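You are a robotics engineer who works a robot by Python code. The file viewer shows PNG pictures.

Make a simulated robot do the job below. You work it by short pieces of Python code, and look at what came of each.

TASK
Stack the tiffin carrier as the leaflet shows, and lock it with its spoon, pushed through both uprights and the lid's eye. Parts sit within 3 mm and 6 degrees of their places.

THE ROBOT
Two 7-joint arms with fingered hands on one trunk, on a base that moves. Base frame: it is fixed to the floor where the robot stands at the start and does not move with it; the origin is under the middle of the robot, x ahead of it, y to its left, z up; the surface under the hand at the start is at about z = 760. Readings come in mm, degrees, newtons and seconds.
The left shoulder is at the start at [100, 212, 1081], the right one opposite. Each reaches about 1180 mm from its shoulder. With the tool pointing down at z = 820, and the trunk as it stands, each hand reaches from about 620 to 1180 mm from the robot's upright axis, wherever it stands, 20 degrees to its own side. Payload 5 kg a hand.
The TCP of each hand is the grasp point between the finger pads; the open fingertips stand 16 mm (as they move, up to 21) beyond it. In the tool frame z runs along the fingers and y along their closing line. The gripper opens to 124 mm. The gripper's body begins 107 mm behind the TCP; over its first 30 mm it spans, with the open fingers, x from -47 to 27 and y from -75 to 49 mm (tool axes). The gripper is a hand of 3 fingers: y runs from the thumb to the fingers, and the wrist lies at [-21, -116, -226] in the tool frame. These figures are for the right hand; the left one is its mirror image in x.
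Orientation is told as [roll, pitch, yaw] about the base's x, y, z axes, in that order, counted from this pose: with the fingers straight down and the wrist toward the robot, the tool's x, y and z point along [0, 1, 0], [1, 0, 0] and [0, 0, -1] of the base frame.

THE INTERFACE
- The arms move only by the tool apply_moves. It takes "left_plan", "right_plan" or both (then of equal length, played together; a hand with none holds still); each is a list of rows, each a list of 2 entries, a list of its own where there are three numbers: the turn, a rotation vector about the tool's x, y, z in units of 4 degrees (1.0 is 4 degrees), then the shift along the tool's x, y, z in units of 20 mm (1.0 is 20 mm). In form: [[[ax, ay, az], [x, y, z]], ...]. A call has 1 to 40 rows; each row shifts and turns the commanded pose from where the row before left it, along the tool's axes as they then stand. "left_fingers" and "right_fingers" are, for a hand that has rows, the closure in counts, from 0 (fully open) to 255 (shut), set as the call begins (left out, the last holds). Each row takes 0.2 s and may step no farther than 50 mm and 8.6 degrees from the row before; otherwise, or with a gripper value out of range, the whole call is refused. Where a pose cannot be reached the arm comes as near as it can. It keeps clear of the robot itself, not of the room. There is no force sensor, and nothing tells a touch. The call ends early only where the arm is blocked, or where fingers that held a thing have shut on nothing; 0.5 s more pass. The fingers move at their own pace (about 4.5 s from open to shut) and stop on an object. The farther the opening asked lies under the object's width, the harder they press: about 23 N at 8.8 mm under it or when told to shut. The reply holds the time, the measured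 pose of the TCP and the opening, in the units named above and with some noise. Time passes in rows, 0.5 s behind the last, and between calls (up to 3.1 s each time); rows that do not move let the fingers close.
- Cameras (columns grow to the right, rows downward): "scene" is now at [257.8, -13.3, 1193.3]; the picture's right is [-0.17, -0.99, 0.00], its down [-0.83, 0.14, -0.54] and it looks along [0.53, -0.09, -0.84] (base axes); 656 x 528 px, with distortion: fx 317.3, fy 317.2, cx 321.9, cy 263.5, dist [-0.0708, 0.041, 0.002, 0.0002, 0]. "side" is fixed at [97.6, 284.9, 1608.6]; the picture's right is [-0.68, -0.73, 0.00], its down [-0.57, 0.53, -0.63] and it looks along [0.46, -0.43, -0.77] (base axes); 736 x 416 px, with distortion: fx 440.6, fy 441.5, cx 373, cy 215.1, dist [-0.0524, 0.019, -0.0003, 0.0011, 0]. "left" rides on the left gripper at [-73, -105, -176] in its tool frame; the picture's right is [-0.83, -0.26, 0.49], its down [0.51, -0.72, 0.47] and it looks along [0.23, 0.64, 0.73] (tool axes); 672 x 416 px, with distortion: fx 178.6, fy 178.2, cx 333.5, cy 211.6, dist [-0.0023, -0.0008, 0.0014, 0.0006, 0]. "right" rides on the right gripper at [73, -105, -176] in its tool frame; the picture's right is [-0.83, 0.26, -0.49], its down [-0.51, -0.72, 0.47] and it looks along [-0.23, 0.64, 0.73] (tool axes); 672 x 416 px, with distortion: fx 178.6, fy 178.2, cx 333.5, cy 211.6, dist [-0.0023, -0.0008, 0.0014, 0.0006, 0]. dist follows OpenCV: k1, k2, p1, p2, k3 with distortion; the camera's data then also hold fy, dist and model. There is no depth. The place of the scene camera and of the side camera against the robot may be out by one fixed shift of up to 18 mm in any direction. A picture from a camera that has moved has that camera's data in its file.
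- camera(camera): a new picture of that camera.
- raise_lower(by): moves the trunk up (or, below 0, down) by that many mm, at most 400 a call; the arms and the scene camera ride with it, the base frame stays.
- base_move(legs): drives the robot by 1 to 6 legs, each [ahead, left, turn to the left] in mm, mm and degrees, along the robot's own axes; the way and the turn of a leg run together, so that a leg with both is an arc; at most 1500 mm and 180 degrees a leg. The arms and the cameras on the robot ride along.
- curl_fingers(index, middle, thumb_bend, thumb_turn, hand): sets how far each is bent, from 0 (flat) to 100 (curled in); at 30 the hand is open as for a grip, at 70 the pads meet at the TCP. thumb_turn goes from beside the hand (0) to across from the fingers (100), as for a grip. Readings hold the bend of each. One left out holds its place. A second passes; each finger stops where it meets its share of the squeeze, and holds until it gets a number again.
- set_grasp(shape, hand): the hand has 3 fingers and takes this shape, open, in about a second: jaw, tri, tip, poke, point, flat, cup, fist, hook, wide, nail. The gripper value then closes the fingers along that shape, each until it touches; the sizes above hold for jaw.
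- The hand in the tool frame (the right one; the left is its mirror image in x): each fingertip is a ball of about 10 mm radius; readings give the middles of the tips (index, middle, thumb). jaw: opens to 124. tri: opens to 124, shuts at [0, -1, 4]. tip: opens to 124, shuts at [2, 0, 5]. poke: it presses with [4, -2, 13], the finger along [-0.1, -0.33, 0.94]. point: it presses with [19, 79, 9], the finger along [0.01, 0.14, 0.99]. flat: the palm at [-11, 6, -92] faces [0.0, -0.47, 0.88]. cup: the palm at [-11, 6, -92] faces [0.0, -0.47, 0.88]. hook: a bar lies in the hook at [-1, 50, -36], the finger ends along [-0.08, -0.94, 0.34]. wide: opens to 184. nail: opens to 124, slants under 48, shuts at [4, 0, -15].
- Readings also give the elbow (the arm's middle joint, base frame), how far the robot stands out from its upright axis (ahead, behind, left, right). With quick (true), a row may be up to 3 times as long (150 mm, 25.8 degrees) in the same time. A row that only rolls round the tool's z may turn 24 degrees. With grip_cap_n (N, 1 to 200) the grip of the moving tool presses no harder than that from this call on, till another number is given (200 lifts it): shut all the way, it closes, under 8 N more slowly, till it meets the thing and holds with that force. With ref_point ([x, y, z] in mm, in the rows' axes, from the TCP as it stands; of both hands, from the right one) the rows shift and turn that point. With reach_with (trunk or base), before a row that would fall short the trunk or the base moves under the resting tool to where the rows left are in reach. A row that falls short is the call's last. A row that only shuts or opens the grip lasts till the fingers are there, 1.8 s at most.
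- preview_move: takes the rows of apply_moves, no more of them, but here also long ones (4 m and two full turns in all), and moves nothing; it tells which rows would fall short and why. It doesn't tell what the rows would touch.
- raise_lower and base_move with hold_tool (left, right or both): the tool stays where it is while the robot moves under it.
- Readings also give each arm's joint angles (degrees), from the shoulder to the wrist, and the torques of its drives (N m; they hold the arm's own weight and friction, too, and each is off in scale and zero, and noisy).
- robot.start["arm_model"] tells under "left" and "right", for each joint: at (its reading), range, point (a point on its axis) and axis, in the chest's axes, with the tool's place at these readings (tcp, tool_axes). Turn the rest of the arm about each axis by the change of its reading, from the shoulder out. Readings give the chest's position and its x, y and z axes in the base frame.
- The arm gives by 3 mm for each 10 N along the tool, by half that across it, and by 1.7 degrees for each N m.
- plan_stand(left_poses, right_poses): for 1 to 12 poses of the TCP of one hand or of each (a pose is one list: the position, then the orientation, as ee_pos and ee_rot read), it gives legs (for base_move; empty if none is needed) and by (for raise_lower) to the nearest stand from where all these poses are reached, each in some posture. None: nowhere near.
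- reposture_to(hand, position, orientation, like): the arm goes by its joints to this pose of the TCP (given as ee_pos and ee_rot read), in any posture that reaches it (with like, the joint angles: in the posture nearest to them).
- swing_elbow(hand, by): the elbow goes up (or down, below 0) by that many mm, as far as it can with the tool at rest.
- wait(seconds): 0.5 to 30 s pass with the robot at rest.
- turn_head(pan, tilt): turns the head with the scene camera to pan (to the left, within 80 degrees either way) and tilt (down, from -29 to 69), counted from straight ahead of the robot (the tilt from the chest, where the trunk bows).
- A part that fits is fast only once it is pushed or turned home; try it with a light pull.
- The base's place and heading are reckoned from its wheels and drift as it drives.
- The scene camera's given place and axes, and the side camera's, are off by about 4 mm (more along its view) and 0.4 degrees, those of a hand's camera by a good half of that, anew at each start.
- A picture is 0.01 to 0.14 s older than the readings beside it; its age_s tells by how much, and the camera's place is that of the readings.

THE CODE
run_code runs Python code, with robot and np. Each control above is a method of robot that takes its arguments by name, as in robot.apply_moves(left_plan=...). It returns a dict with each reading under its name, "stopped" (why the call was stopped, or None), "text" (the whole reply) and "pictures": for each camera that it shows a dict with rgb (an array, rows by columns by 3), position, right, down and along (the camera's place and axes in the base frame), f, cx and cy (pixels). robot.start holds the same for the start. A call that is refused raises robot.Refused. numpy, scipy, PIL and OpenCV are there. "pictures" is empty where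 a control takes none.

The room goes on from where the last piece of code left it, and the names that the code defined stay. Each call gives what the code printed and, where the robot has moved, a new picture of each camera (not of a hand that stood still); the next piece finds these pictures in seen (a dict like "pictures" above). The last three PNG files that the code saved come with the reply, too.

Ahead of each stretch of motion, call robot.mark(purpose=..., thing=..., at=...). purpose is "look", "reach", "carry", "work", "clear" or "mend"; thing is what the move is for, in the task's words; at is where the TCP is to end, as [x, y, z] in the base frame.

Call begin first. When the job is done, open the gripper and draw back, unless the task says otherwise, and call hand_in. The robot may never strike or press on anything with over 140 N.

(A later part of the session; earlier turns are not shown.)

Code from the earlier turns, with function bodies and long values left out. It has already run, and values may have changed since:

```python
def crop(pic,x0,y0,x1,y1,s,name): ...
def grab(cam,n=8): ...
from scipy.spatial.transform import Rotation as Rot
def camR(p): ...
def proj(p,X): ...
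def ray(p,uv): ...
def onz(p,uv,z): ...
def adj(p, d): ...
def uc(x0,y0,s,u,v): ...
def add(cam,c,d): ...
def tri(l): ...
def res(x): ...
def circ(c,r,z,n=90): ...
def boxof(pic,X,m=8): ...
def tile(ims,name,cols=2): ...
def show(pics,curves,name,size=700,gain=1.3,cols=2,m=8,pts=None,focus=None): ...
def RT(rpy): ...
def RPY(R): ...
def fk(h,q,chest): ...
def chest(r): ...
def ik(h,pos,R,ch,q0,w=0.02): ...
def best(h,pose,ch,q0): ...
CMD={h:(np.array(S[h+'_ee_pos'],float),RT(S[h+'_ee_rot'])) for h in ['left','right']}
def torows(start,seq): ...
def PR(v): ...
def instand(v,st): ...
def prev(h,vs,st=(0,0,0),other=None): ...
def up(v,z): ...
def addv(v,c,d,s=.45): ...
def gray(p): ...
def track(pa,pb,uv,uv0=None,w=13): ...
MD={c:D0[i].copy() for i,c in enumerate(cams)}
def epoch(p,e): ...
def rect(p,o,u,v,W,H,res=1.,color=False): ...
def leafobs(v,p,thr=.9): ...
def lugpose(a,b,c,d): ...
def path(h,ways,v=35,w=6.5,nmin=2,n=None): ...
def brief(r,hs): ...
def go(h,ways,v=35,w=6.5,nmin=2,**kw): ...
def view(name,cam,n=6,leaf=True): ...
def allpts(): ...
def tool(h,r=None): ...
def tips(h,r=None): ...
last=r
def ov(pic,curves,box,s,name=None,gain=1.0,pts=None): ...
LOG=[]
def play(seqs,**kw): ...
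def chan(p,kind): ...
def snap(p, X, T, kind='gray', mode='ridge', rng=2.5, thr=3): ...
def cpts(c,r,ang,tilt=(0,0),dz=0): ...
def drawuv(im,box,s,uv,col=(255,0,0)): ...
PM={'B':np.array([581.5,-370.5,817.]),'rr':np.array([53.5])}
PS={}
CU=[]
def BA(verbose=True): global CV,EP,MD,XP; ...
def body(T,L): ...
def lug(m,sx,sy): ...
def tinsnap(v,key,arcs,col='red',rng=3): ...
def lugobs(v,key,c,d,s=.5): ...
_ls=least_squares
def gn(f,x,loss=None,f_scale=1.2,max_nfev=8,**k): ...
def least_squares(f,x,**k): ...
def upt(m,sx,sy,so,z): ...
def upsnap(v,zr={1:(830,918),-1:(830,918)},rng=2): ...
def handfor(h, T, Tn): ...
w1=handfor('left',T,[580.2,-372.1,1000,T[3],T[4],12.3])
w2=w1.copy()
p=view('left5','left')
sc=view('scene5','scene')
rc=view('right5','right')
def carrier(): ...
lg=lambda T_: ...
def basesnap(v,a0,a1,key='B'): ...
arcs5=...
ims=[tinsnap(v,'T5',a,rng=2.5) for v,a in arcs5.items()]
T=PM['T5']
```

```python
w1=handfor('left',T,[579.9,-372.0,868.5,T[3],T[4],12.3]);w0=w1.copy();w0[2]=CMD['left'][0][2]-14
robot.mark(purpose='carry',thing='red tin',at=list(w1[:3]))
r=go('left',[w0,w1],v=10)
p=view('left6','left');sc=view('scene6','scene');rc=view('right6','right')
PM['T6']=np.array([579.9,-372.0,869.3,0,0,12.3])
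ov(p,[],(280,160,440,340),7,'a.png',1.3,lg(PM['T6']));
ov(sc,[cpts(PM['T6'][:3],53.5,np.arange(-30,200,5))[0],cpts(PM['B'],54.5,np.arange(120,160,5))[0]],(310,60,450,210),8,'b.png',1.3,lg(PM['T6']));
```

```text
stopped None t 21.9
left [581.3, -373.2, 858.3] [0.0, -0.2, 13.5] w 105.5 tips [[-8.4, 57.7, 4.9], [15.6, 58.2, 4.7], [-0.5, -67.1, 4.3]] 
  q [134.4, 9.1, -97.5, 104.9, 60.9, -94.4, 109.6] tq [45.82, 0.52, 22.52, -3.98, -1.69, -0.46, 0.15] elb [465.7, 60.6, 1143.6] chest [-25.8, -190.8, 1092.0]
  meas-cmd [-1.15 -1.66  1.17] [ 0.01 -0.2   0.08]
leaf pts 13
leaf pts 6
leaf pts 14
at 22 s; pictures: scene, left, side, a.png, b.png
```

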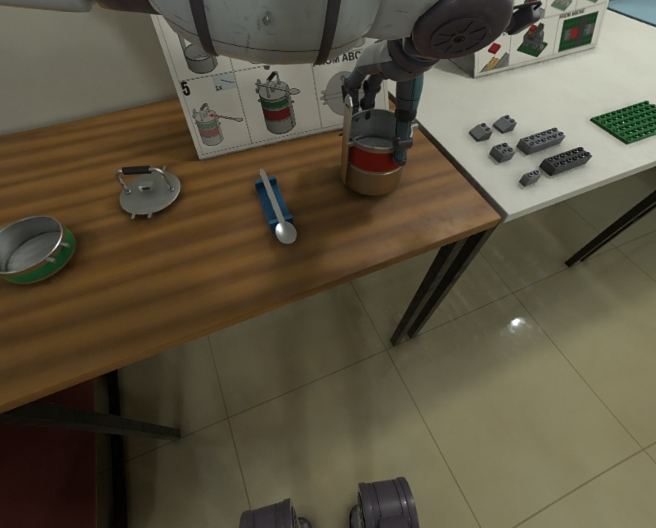

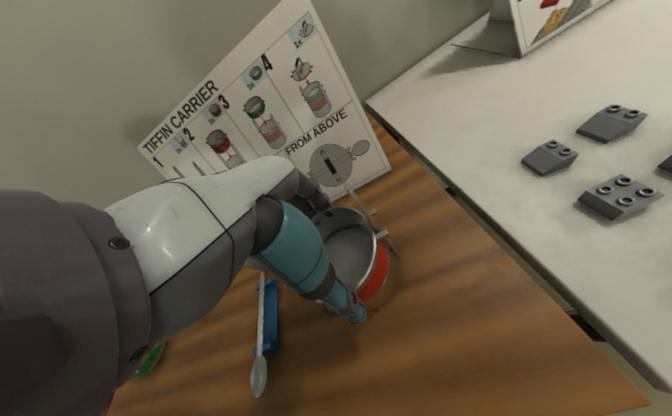

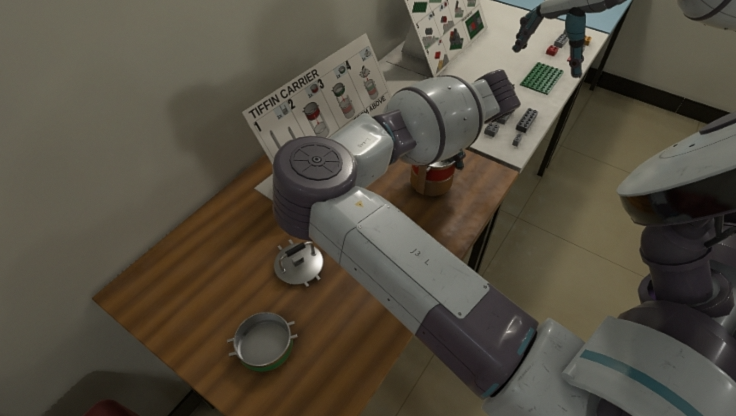

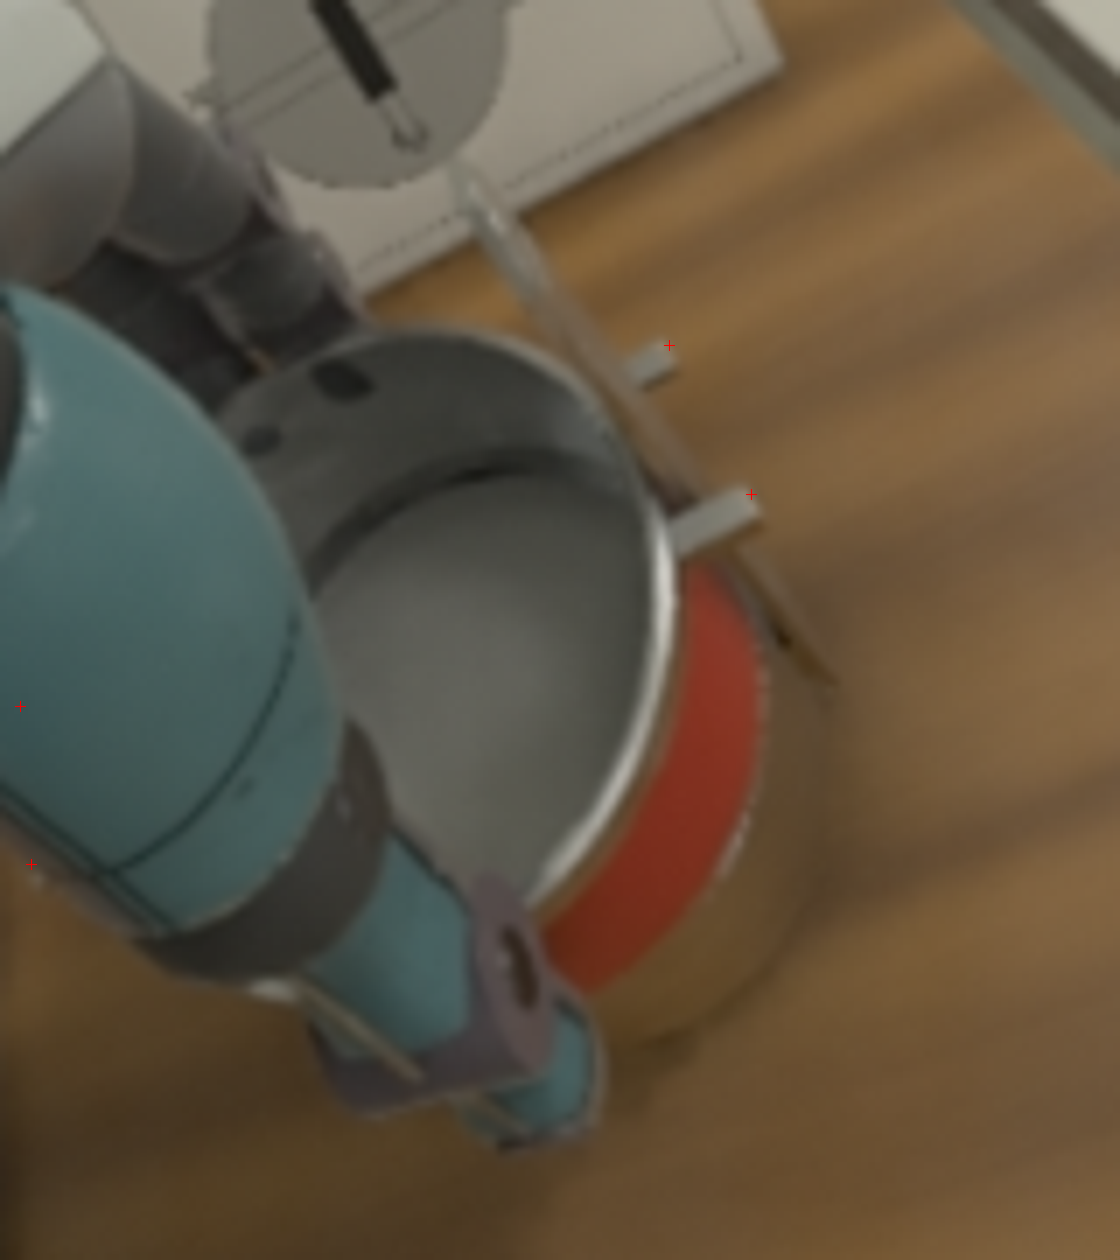

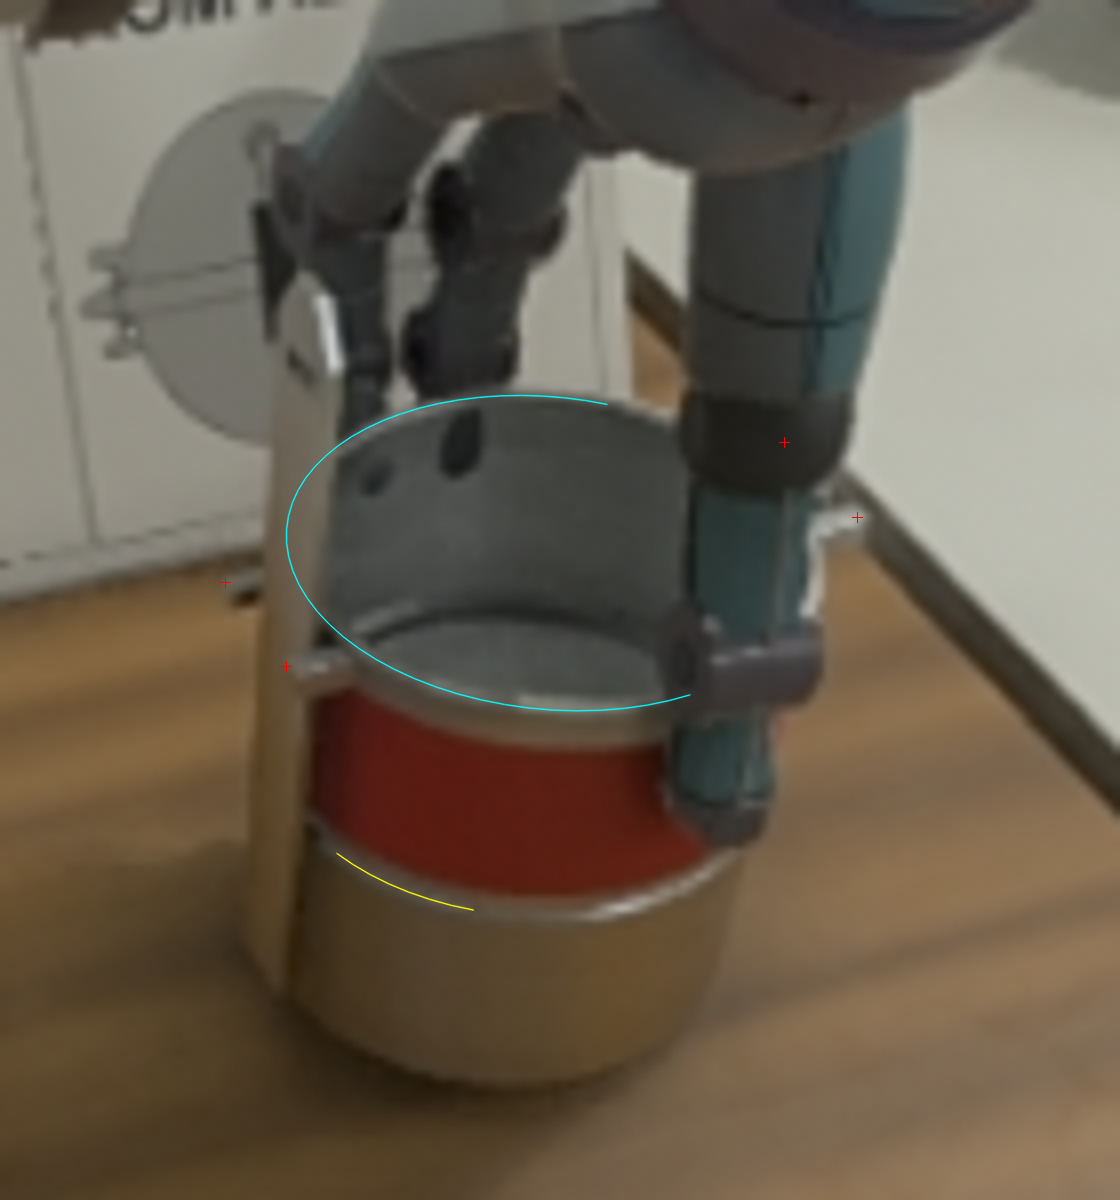

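```python
cG,aG,_=lugpose('Glf','Gln','Grf','Grn');yawG=aG-90;print(cG,yawG)
gG=np.r_[cG[:2],850]-RT([0,0,yawG])@[2,0,0]
c=CMD['left'][0];y=RPY(CMD['left'][1])[2]
robot.mark(purpose='clear',thing='red tin',at=[c[0],c[1],960])
r=play({'left':[CMD['left']]},left_fingers=0)
if r['left_gripper_width']>120:
    robot.mark(purpose='reach',thing='green tin',at=[gG[0],gG[1],790])
    r=go('left',[[c[0],c[1],915,0,0,y],[578,-340,968,0,0,y-1],[535,20,950,0,0,-14],[*gG,0,0,yawG]],v=36)
    p=view('left7','left');sc=view('scene7','scene')
    ov(p,[circ(cG,53.5,cG[2]+1.5)],(290,170,430,340),7,'a.png',1.3,allpts());
    ov(sc,[cpts(PM['T6'][:3],53.5,np.arange(-30,200,5))[0]],(310,60,450,210),8,'b.png',1.3,lg(PM['T6']));
```

```text
[502.83 204.92 797.13] -25.214215360514515
stopped None t 23.9
left [580.7, -372.9, 857.1] [0.0, -0.1, 13.5] w 116.9 tips [[-8.7, 71.6, 3.9], [15.4, 71.9, 4.9], [0.4, -71.2, 1.5]] 
  q [134.4, 9.1, -97.5, 104.9, 60.8, -94.4, 109.6] tq [44.47, 0.21, 24.1, -5.17, -1.64, -0.4, 0.23] elb [465.6, 59.5, 1138.7] chest [-25.8, -190.9, 1091.9]
  meas-cmd [-1.75 -1.36 -0.03] [ 0.01 -0.1   0.08]
at 24 s; pictures: scene, left, side
```

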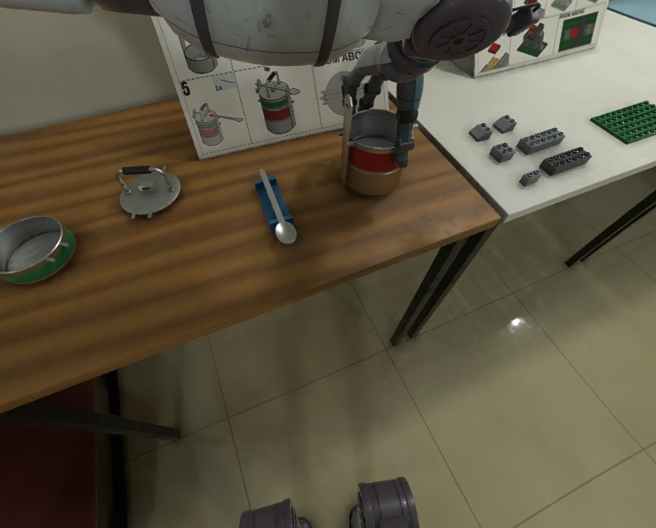

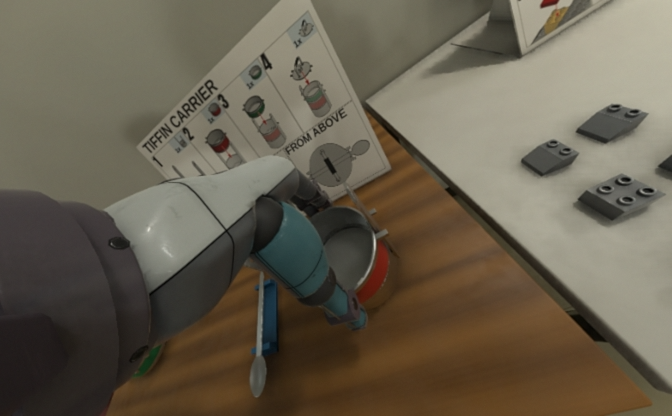

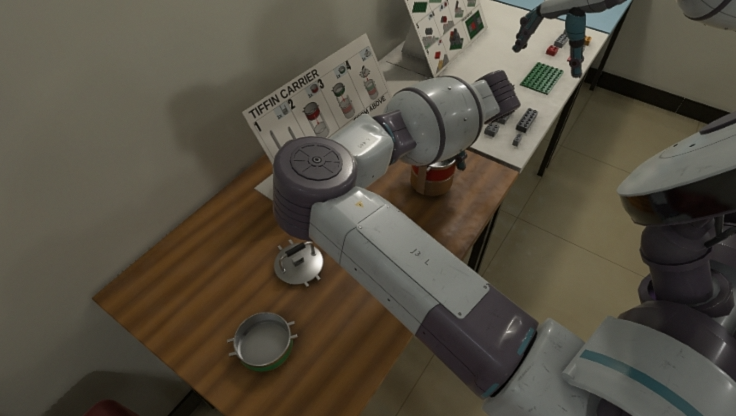

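```python
robot.mark(purpose='reach',thing='green tin',at=[gG[0],gG[1],790])
r=go('left',[[c[0],c[1],915,0,0,y],[578,-340,968,0,0,y-1],[535,20,950,0,0,-14],[*gG,0,0,yawG]],v=36)
p=view('left7','left');sc=view('scene7','scene')
ov(p,[circ(cG,53.5,cG[2]+1.5)],(290,170,430,340),7,'a.png',1.3,allpts());
ov(sc,[cpts(PM['T6'][:3],53.5,np.arange(-30,200,5))[0]],(310,60,450,210),8,'b.png',1.3,lg(PM['T6']));
```

```text
stopped None t 29.6
left [501.3, 201.4, 849.2] [0.1, 0.0, -25.4] w 116.9 tips [[-8.7, 71.6, 3.9], [15.4, 71.9, 4.9], [0.4, -71.2, 1.5]] 
  q [128.5, 90.3, -93.0, 125.8, 81.8, -53.0, 13.0] tq [16.44, -3.21, 23.44, -2.78, -0.35, 1.01, -0.03] elb [25.6, 500.3, 1079.6] chest [-25.1, -189.5, 1093.4]
  meas-cmd [-0.68 -1.71 -0.8 ] [ 0.1   0.   -0.19]
leaf pts 6
leaf pts 13
at 30 s; pictures: scene, left, side, a.png, b.png
```

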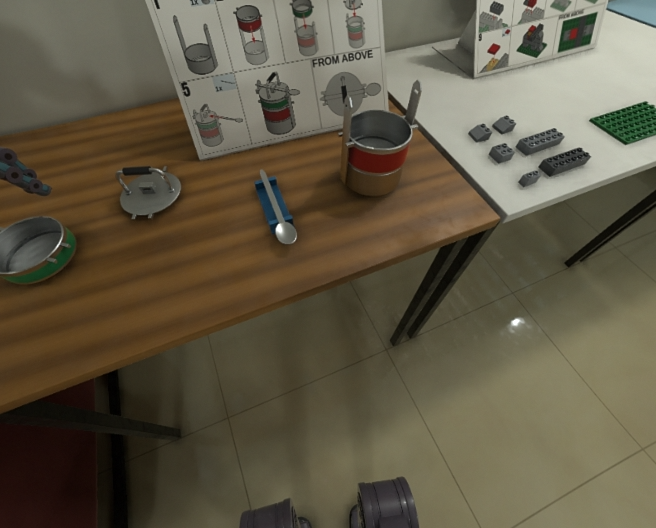

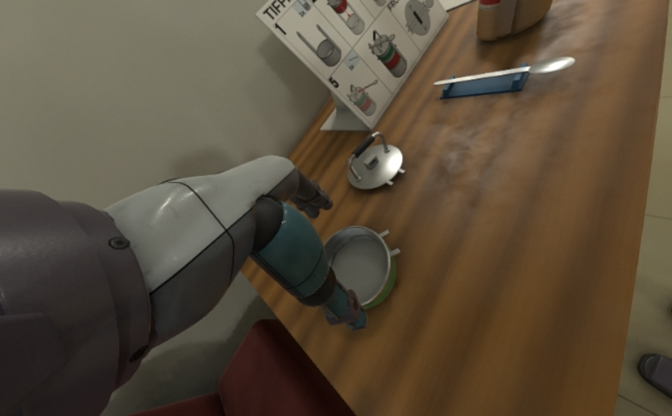

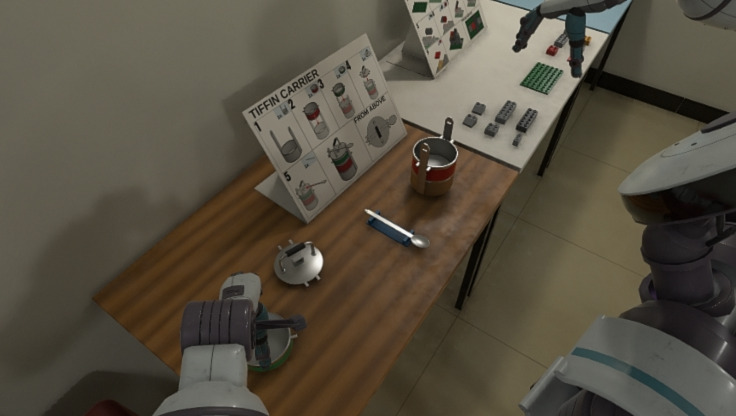

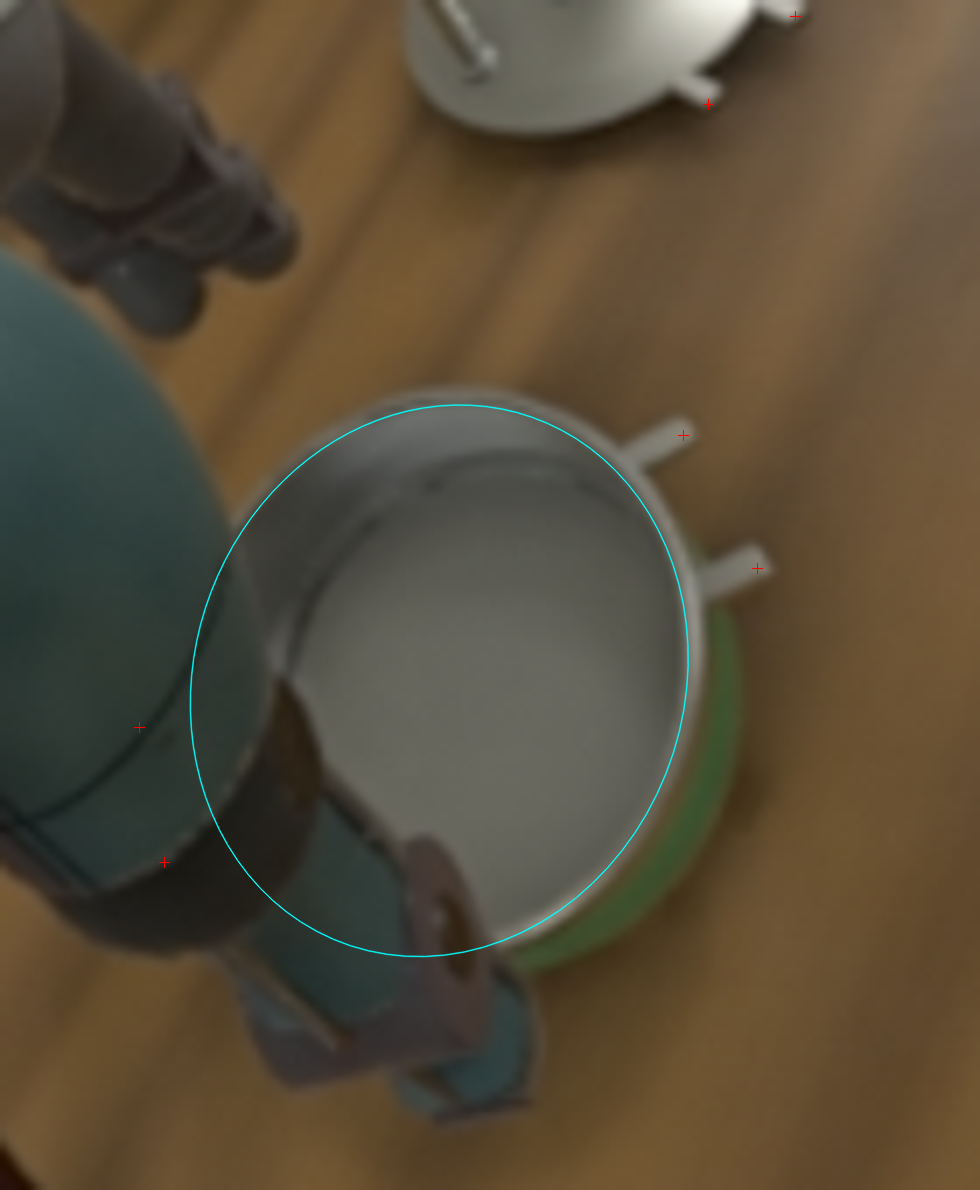

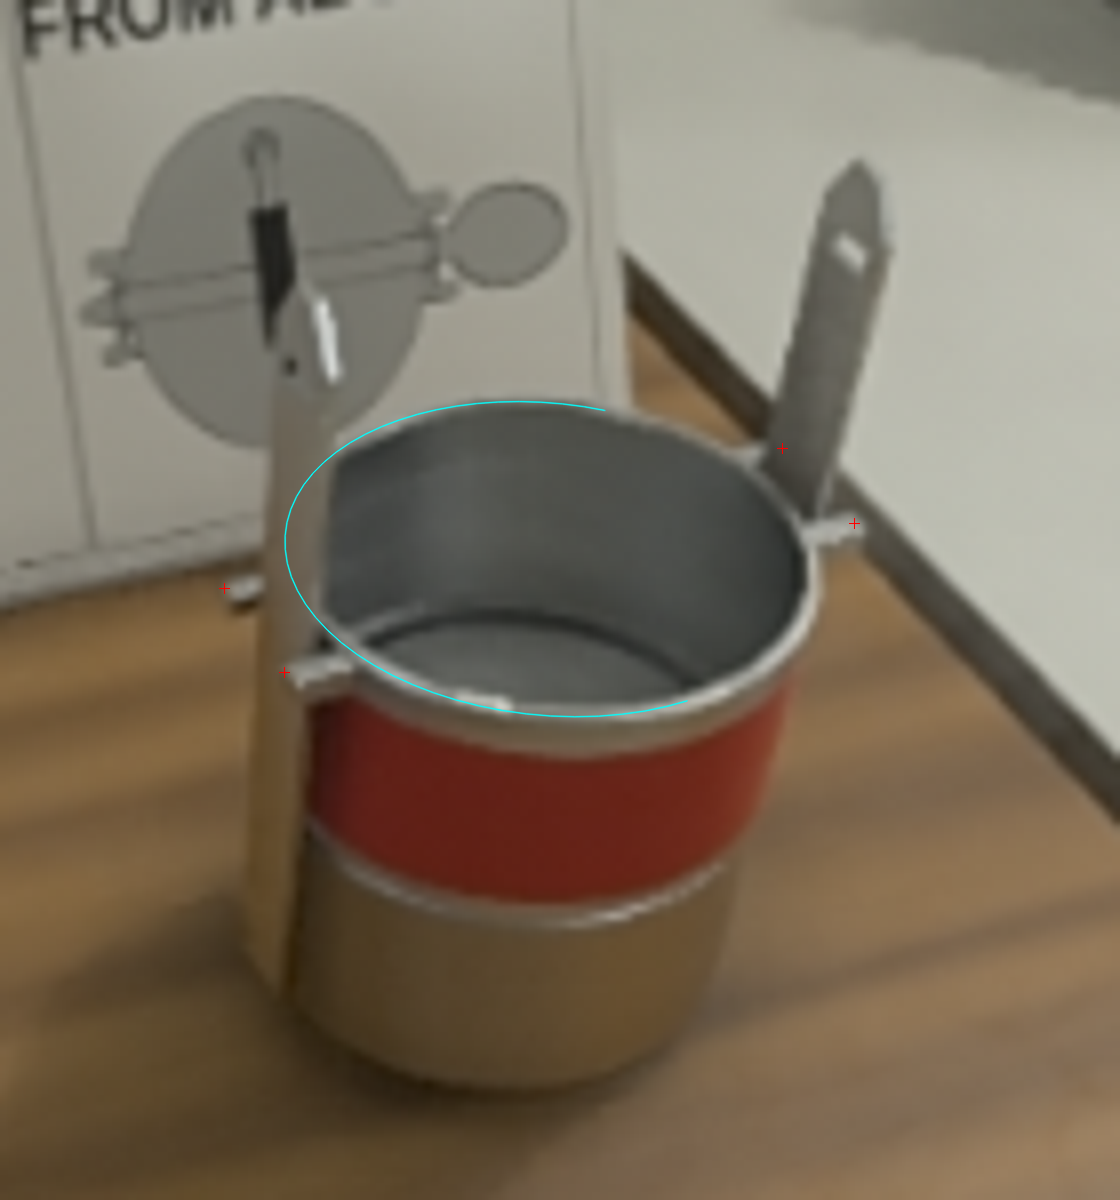

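```python
print(last['left_bend'])
addv('left7',(290,170,7),dict(Grf=(690,427),Grn=(764,555),Lnl=(716,93)))
PM['G']=np.array([*cG[:2],800,0,0,yawG]);PS['G']=(PM['G'].copy(),np.array([50,50,50,.05,.05,10]));PM['gband']=np.array([-27.]);PS['gband']=(np.array([-27.]),np.array([5.]))
lugobs('left7','G',(290,170,7),{(1,-1):(690,427),(-1,-1):(764,555)})
lugobs('scene0','G',(80,110,5),{(1,1):(148,783),(-1,1):(85,866),(1,-1):(544,886),(-1,-1):(494,980)})
lugobs('side0','G',(170,190,6),{(1,1):(343,908),(-1,1):(355,990),(1,-1):(747,794),(-1,-1):(763,875)})
ims=[tinsnap('left7','G',[('rim',(175,340)),('lo',(175,225))],'green',3),tinsnap('scene0','G',[('rim',(150,380)),('lo',(170,270))],'green',2.5),tinsnap('side0','G',[('rim',(150,330))],'green',2.5),
tinsnap('scene7','T6',[('rim',(130,410)),('up',(125,220)),('lo',(125,215))],'red',2.5)]
lugobs('scene7','T6',(310,60,8),{(1,1):(228,592),(-1,1):(292,675),(-1,-1):(860,524)})
lugobs('left6','T6',(280,160,7),{(1,-1):(670,353),(-1,-1):(752,498)})
BA(False);tile(ims,'a.png',2)
ov(CV['left7'],[],(420,0,600,110),8,'b.png',1.3,allpts());
print(np.array([l[2][0]-l[1][0] for l in LOG]))
```

```text
[30.0, 30.0, 34.0, 97.0]
{'scene': array([-2.93,  9.3 ,  1.45, -0.4 ,  0.21,  0.52]), 'side': array([-1.44,  8.52,  0.58,  0.19,  0.13,  0.2 ]), 'left': array([-1.28,  0.11,  2.59, -0.04,  0.2 ,  0.02]), 'right': array([ 4.04,  1.01, -0.36, -0.06,  0.23, -0.27])} [ 0.41 -0.73 -0.01]
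{'B': array([ 579.1 , -372.72,  818.29]), 'rr': array([53.61]), 'T4': array([ 580.18, -374.79, 1012.53,   -0.19,   -0.06,   10.76]), 'band': array([ 54.42,  -9.05, -46.85]), 'lug': array([14.52, 65.92, -1.47]), 'U': array([12.32, 58.66, 20.7 ,  3.07]), 'T5': array([ 580.16, -371.9 ,  941.18,   -0.85,    0.17,   12.55]), 'T6': array([ 578.26, -372.91,  870.66,    0.25,   -0.46,   13.05]), 'G': array([500.91, 203.94, 800.74,   0.  ,  -0.01, -25.4 ]), 'gband': array([-28.53])}
[[-1.03 -1.04 -0.2 ]
 [-0.62 -2.22 -0.99]
 [-1.15 -1.66  1.17]
 [-1.75 -1.36 -0.03]
 [-0.68 -1.71 -0.8 ]]
at 30 s; pictures: a.png, b.png
```

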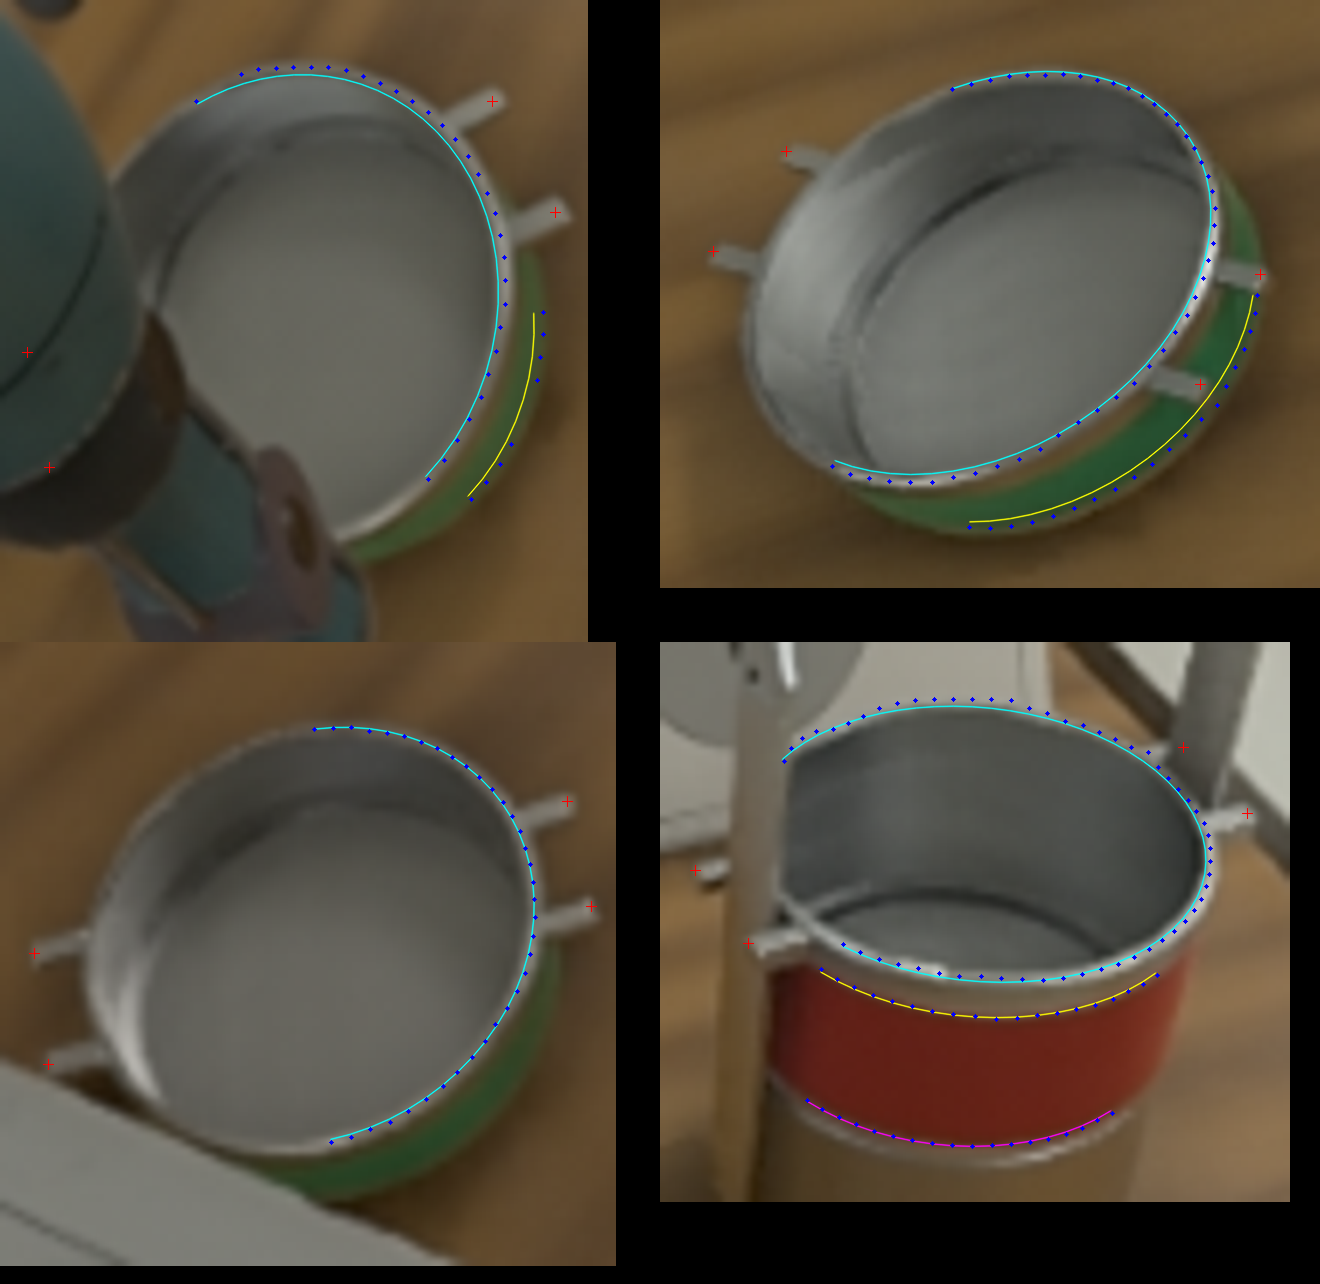

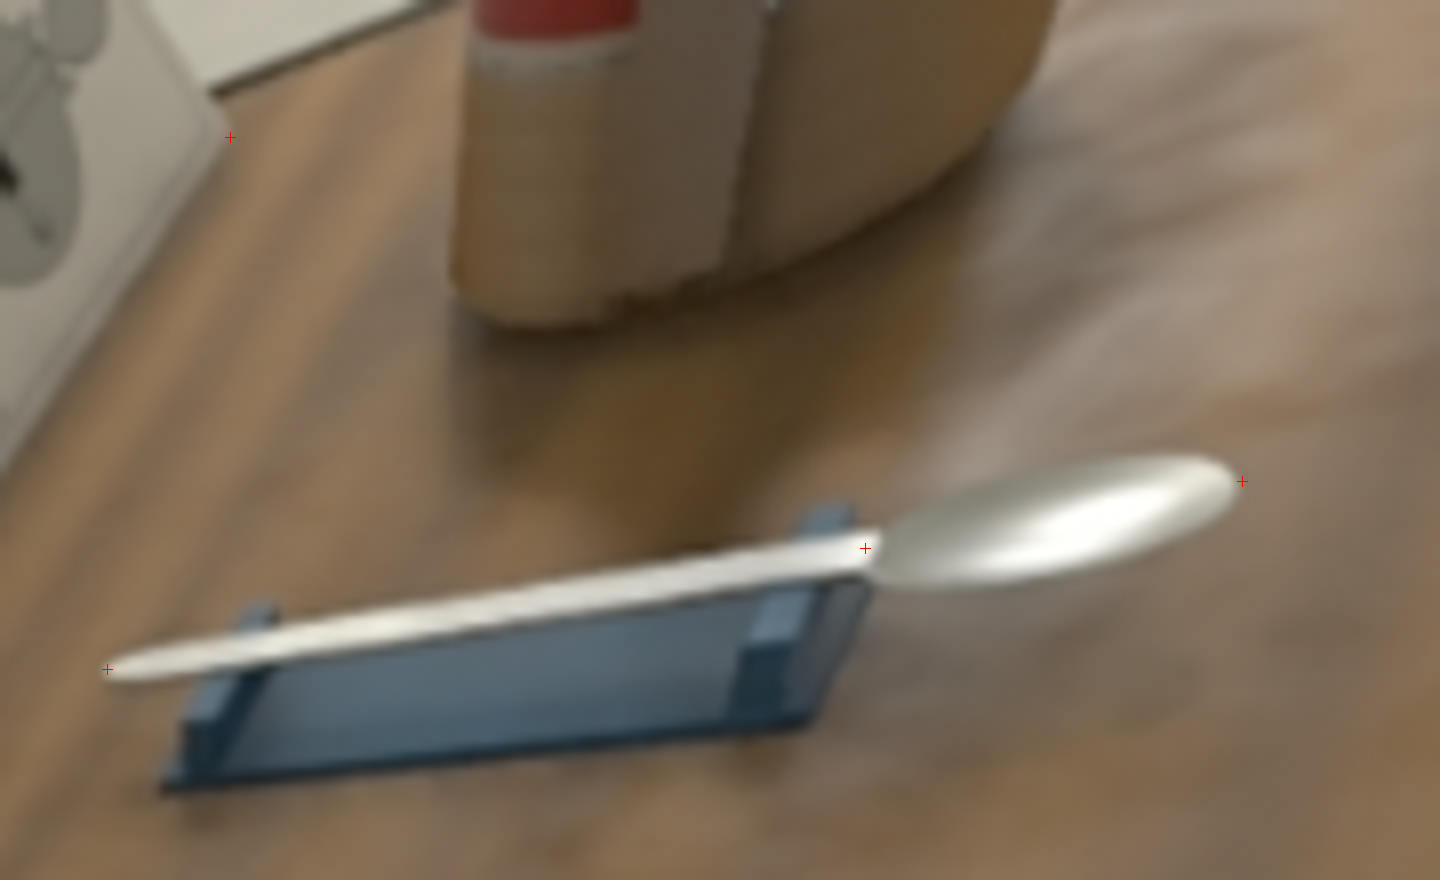

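```python
CMD['left']=(CMD['left'][0]+[-1,-1.5,-.2],CMD['left'][1]);LOG.clear()
G=PM['G'];yawG=G[5];gG=np.r_[G[:2],G[2]-10]-RT([0,0,yawG])@[2,.3,0]
robot.mark(purpose='reach',thing='green tin',at=list(gG))
r=go('left',[[*gG,0,0,yawG]],v=17,left_fingers=0)
p=view('left8','left')
ov(p,[circ(G,53.5,G[2])],(280,160,430,340),7,'a.png',1.3,lg(G));
```

```text
stopped None t 31.3
left [499.1, 202.9, 790.3] [0.1, 0.0, -25.3] w 116.9 tips [[-8.7, 71.6, 3.9], [15.4, 71.9, 4.9], [0.4, -71.2, 1.5]] 
  q [123.0, 89.9, -95.4, 125.2, 76.2, -46.6, 14.4] tq [14.63, -0.34, 20.49, -0.14, 0.13, 1.04, 0.24] elb [27.3, 497.2, 1076.8] chest [-25.2, -189.5, 1093.4]
  meas-cmd [-0.68  0.64 -0.44] [0.1 0.  0.1]
leaf pts 4
at 31 s; pictures: scene, left, side, a.png
```

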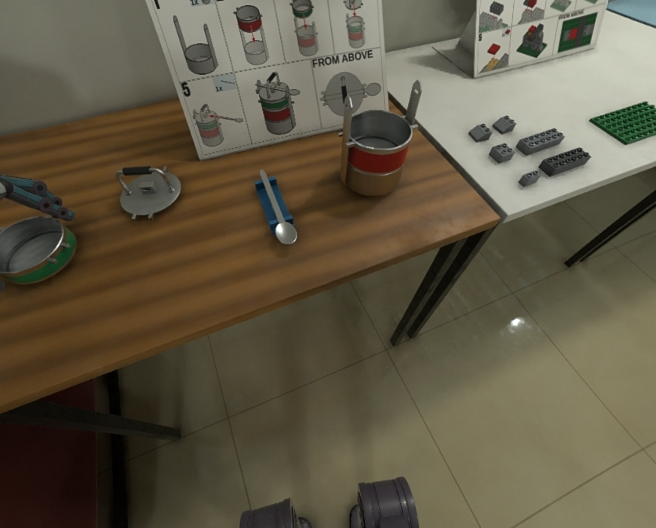

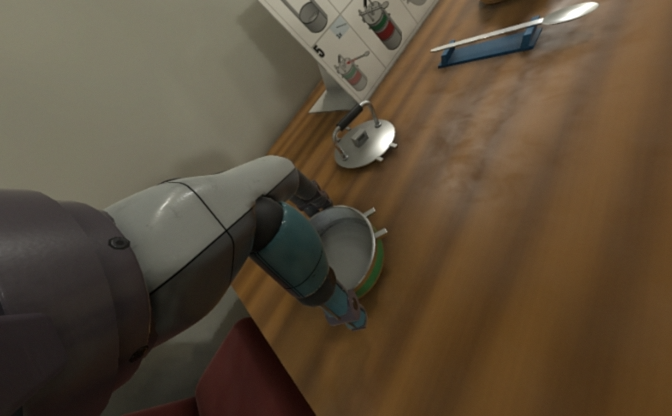

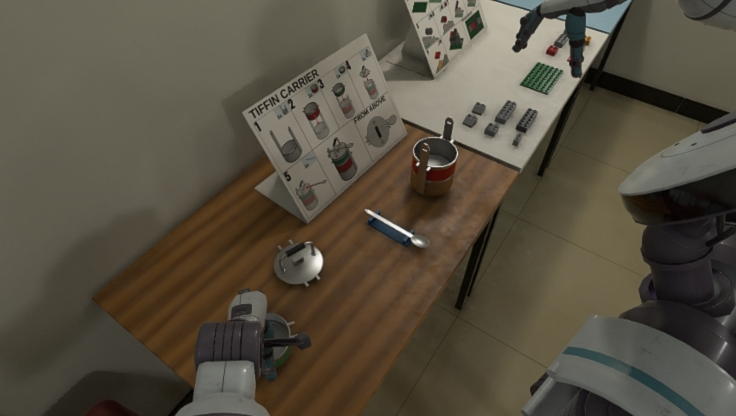

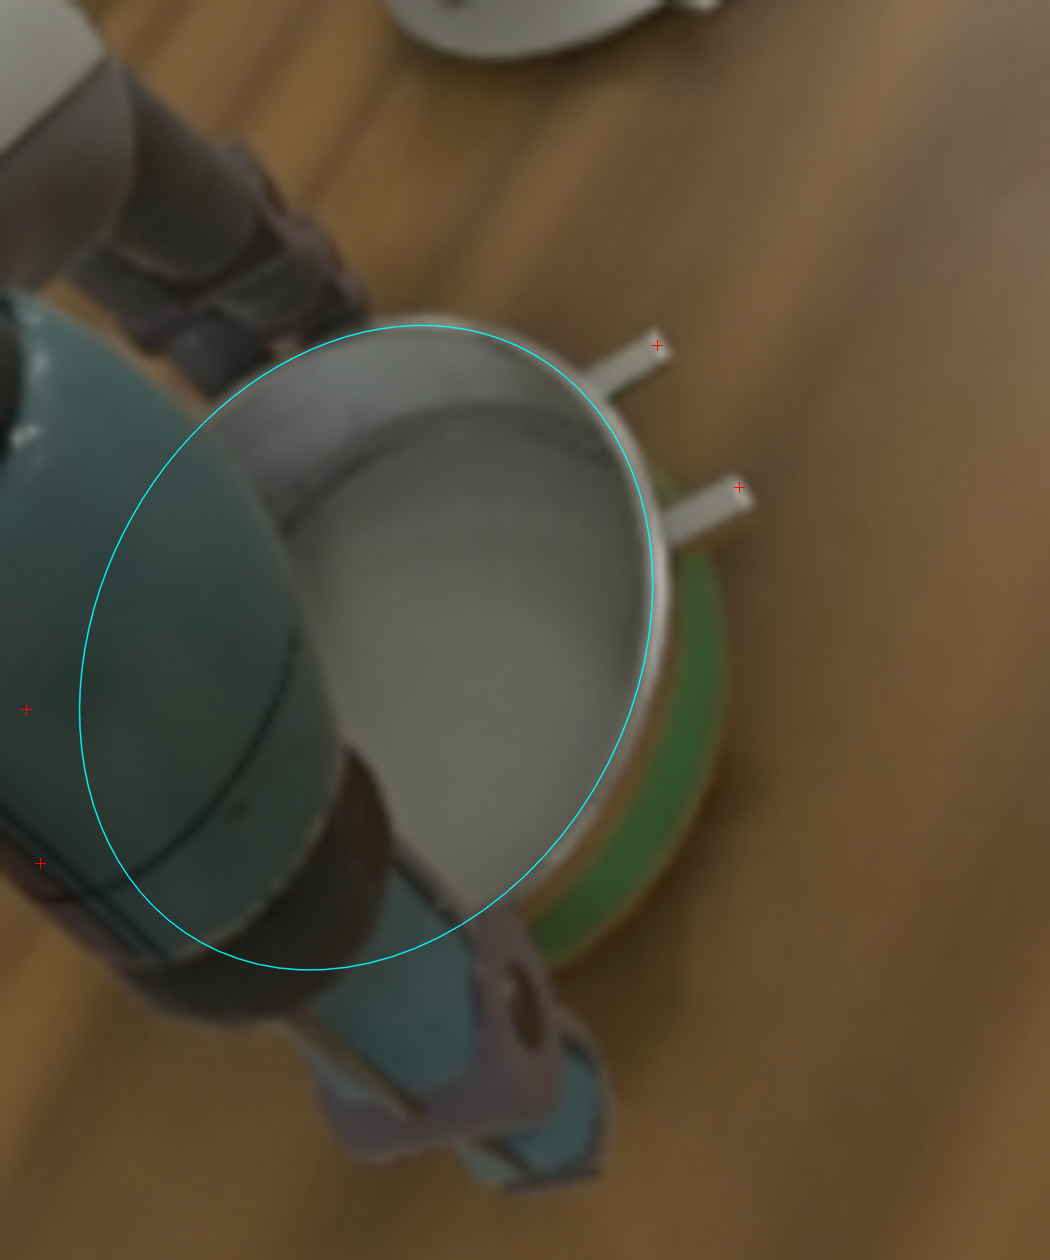

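```python
lugobs('left8','G',(280,160,7),{(1,-1):(665,342),(-1,-1):(746,487)})
r=play({'left':[CMD['left']]},left_fingers=255,grip_cap_n=15);print(r['left_bend'])
p=adj(grab('left'),MD['left'])
ov(p,[circ(G,53.5,G[2])],(280,160,430,340),7,'a.png',1.3,lg(G));
ov(CV['left8'],[],(420,0,610,80),8,'b.png',1.3,allpts());
ov(CV['left8'],[],(320,90,410,180),11,'c.png',1.3,allpts());
```

```text
stopped None t 34.8
left [499.2, 202.8, 789.9] [0.1, 0.0, -25.3] w 105.5 tips [[-9.0, 62.4, 6.4], [16.3, 62.3, 5.4], [-0.9, -61.7, 3.7]] 
  q [122.9, 89.9, -95.4, 125.2, 76.1, -46.5, 14.4] tq [15.51, 0.61, 22.51, -0.22, -0.33, 1.13, 0.23] elb [27.3, 497.2, 1076.8] chest [-25.1, -189.5, 1093.4]
  meas-cmd [-0.58  0.54 -0.84] [0.1 0.  0.1]
[36.0, 37.0, 36.0, 98.0]
at 35 s; pictures: scene, left, side, a.png, b.png, c.png
```

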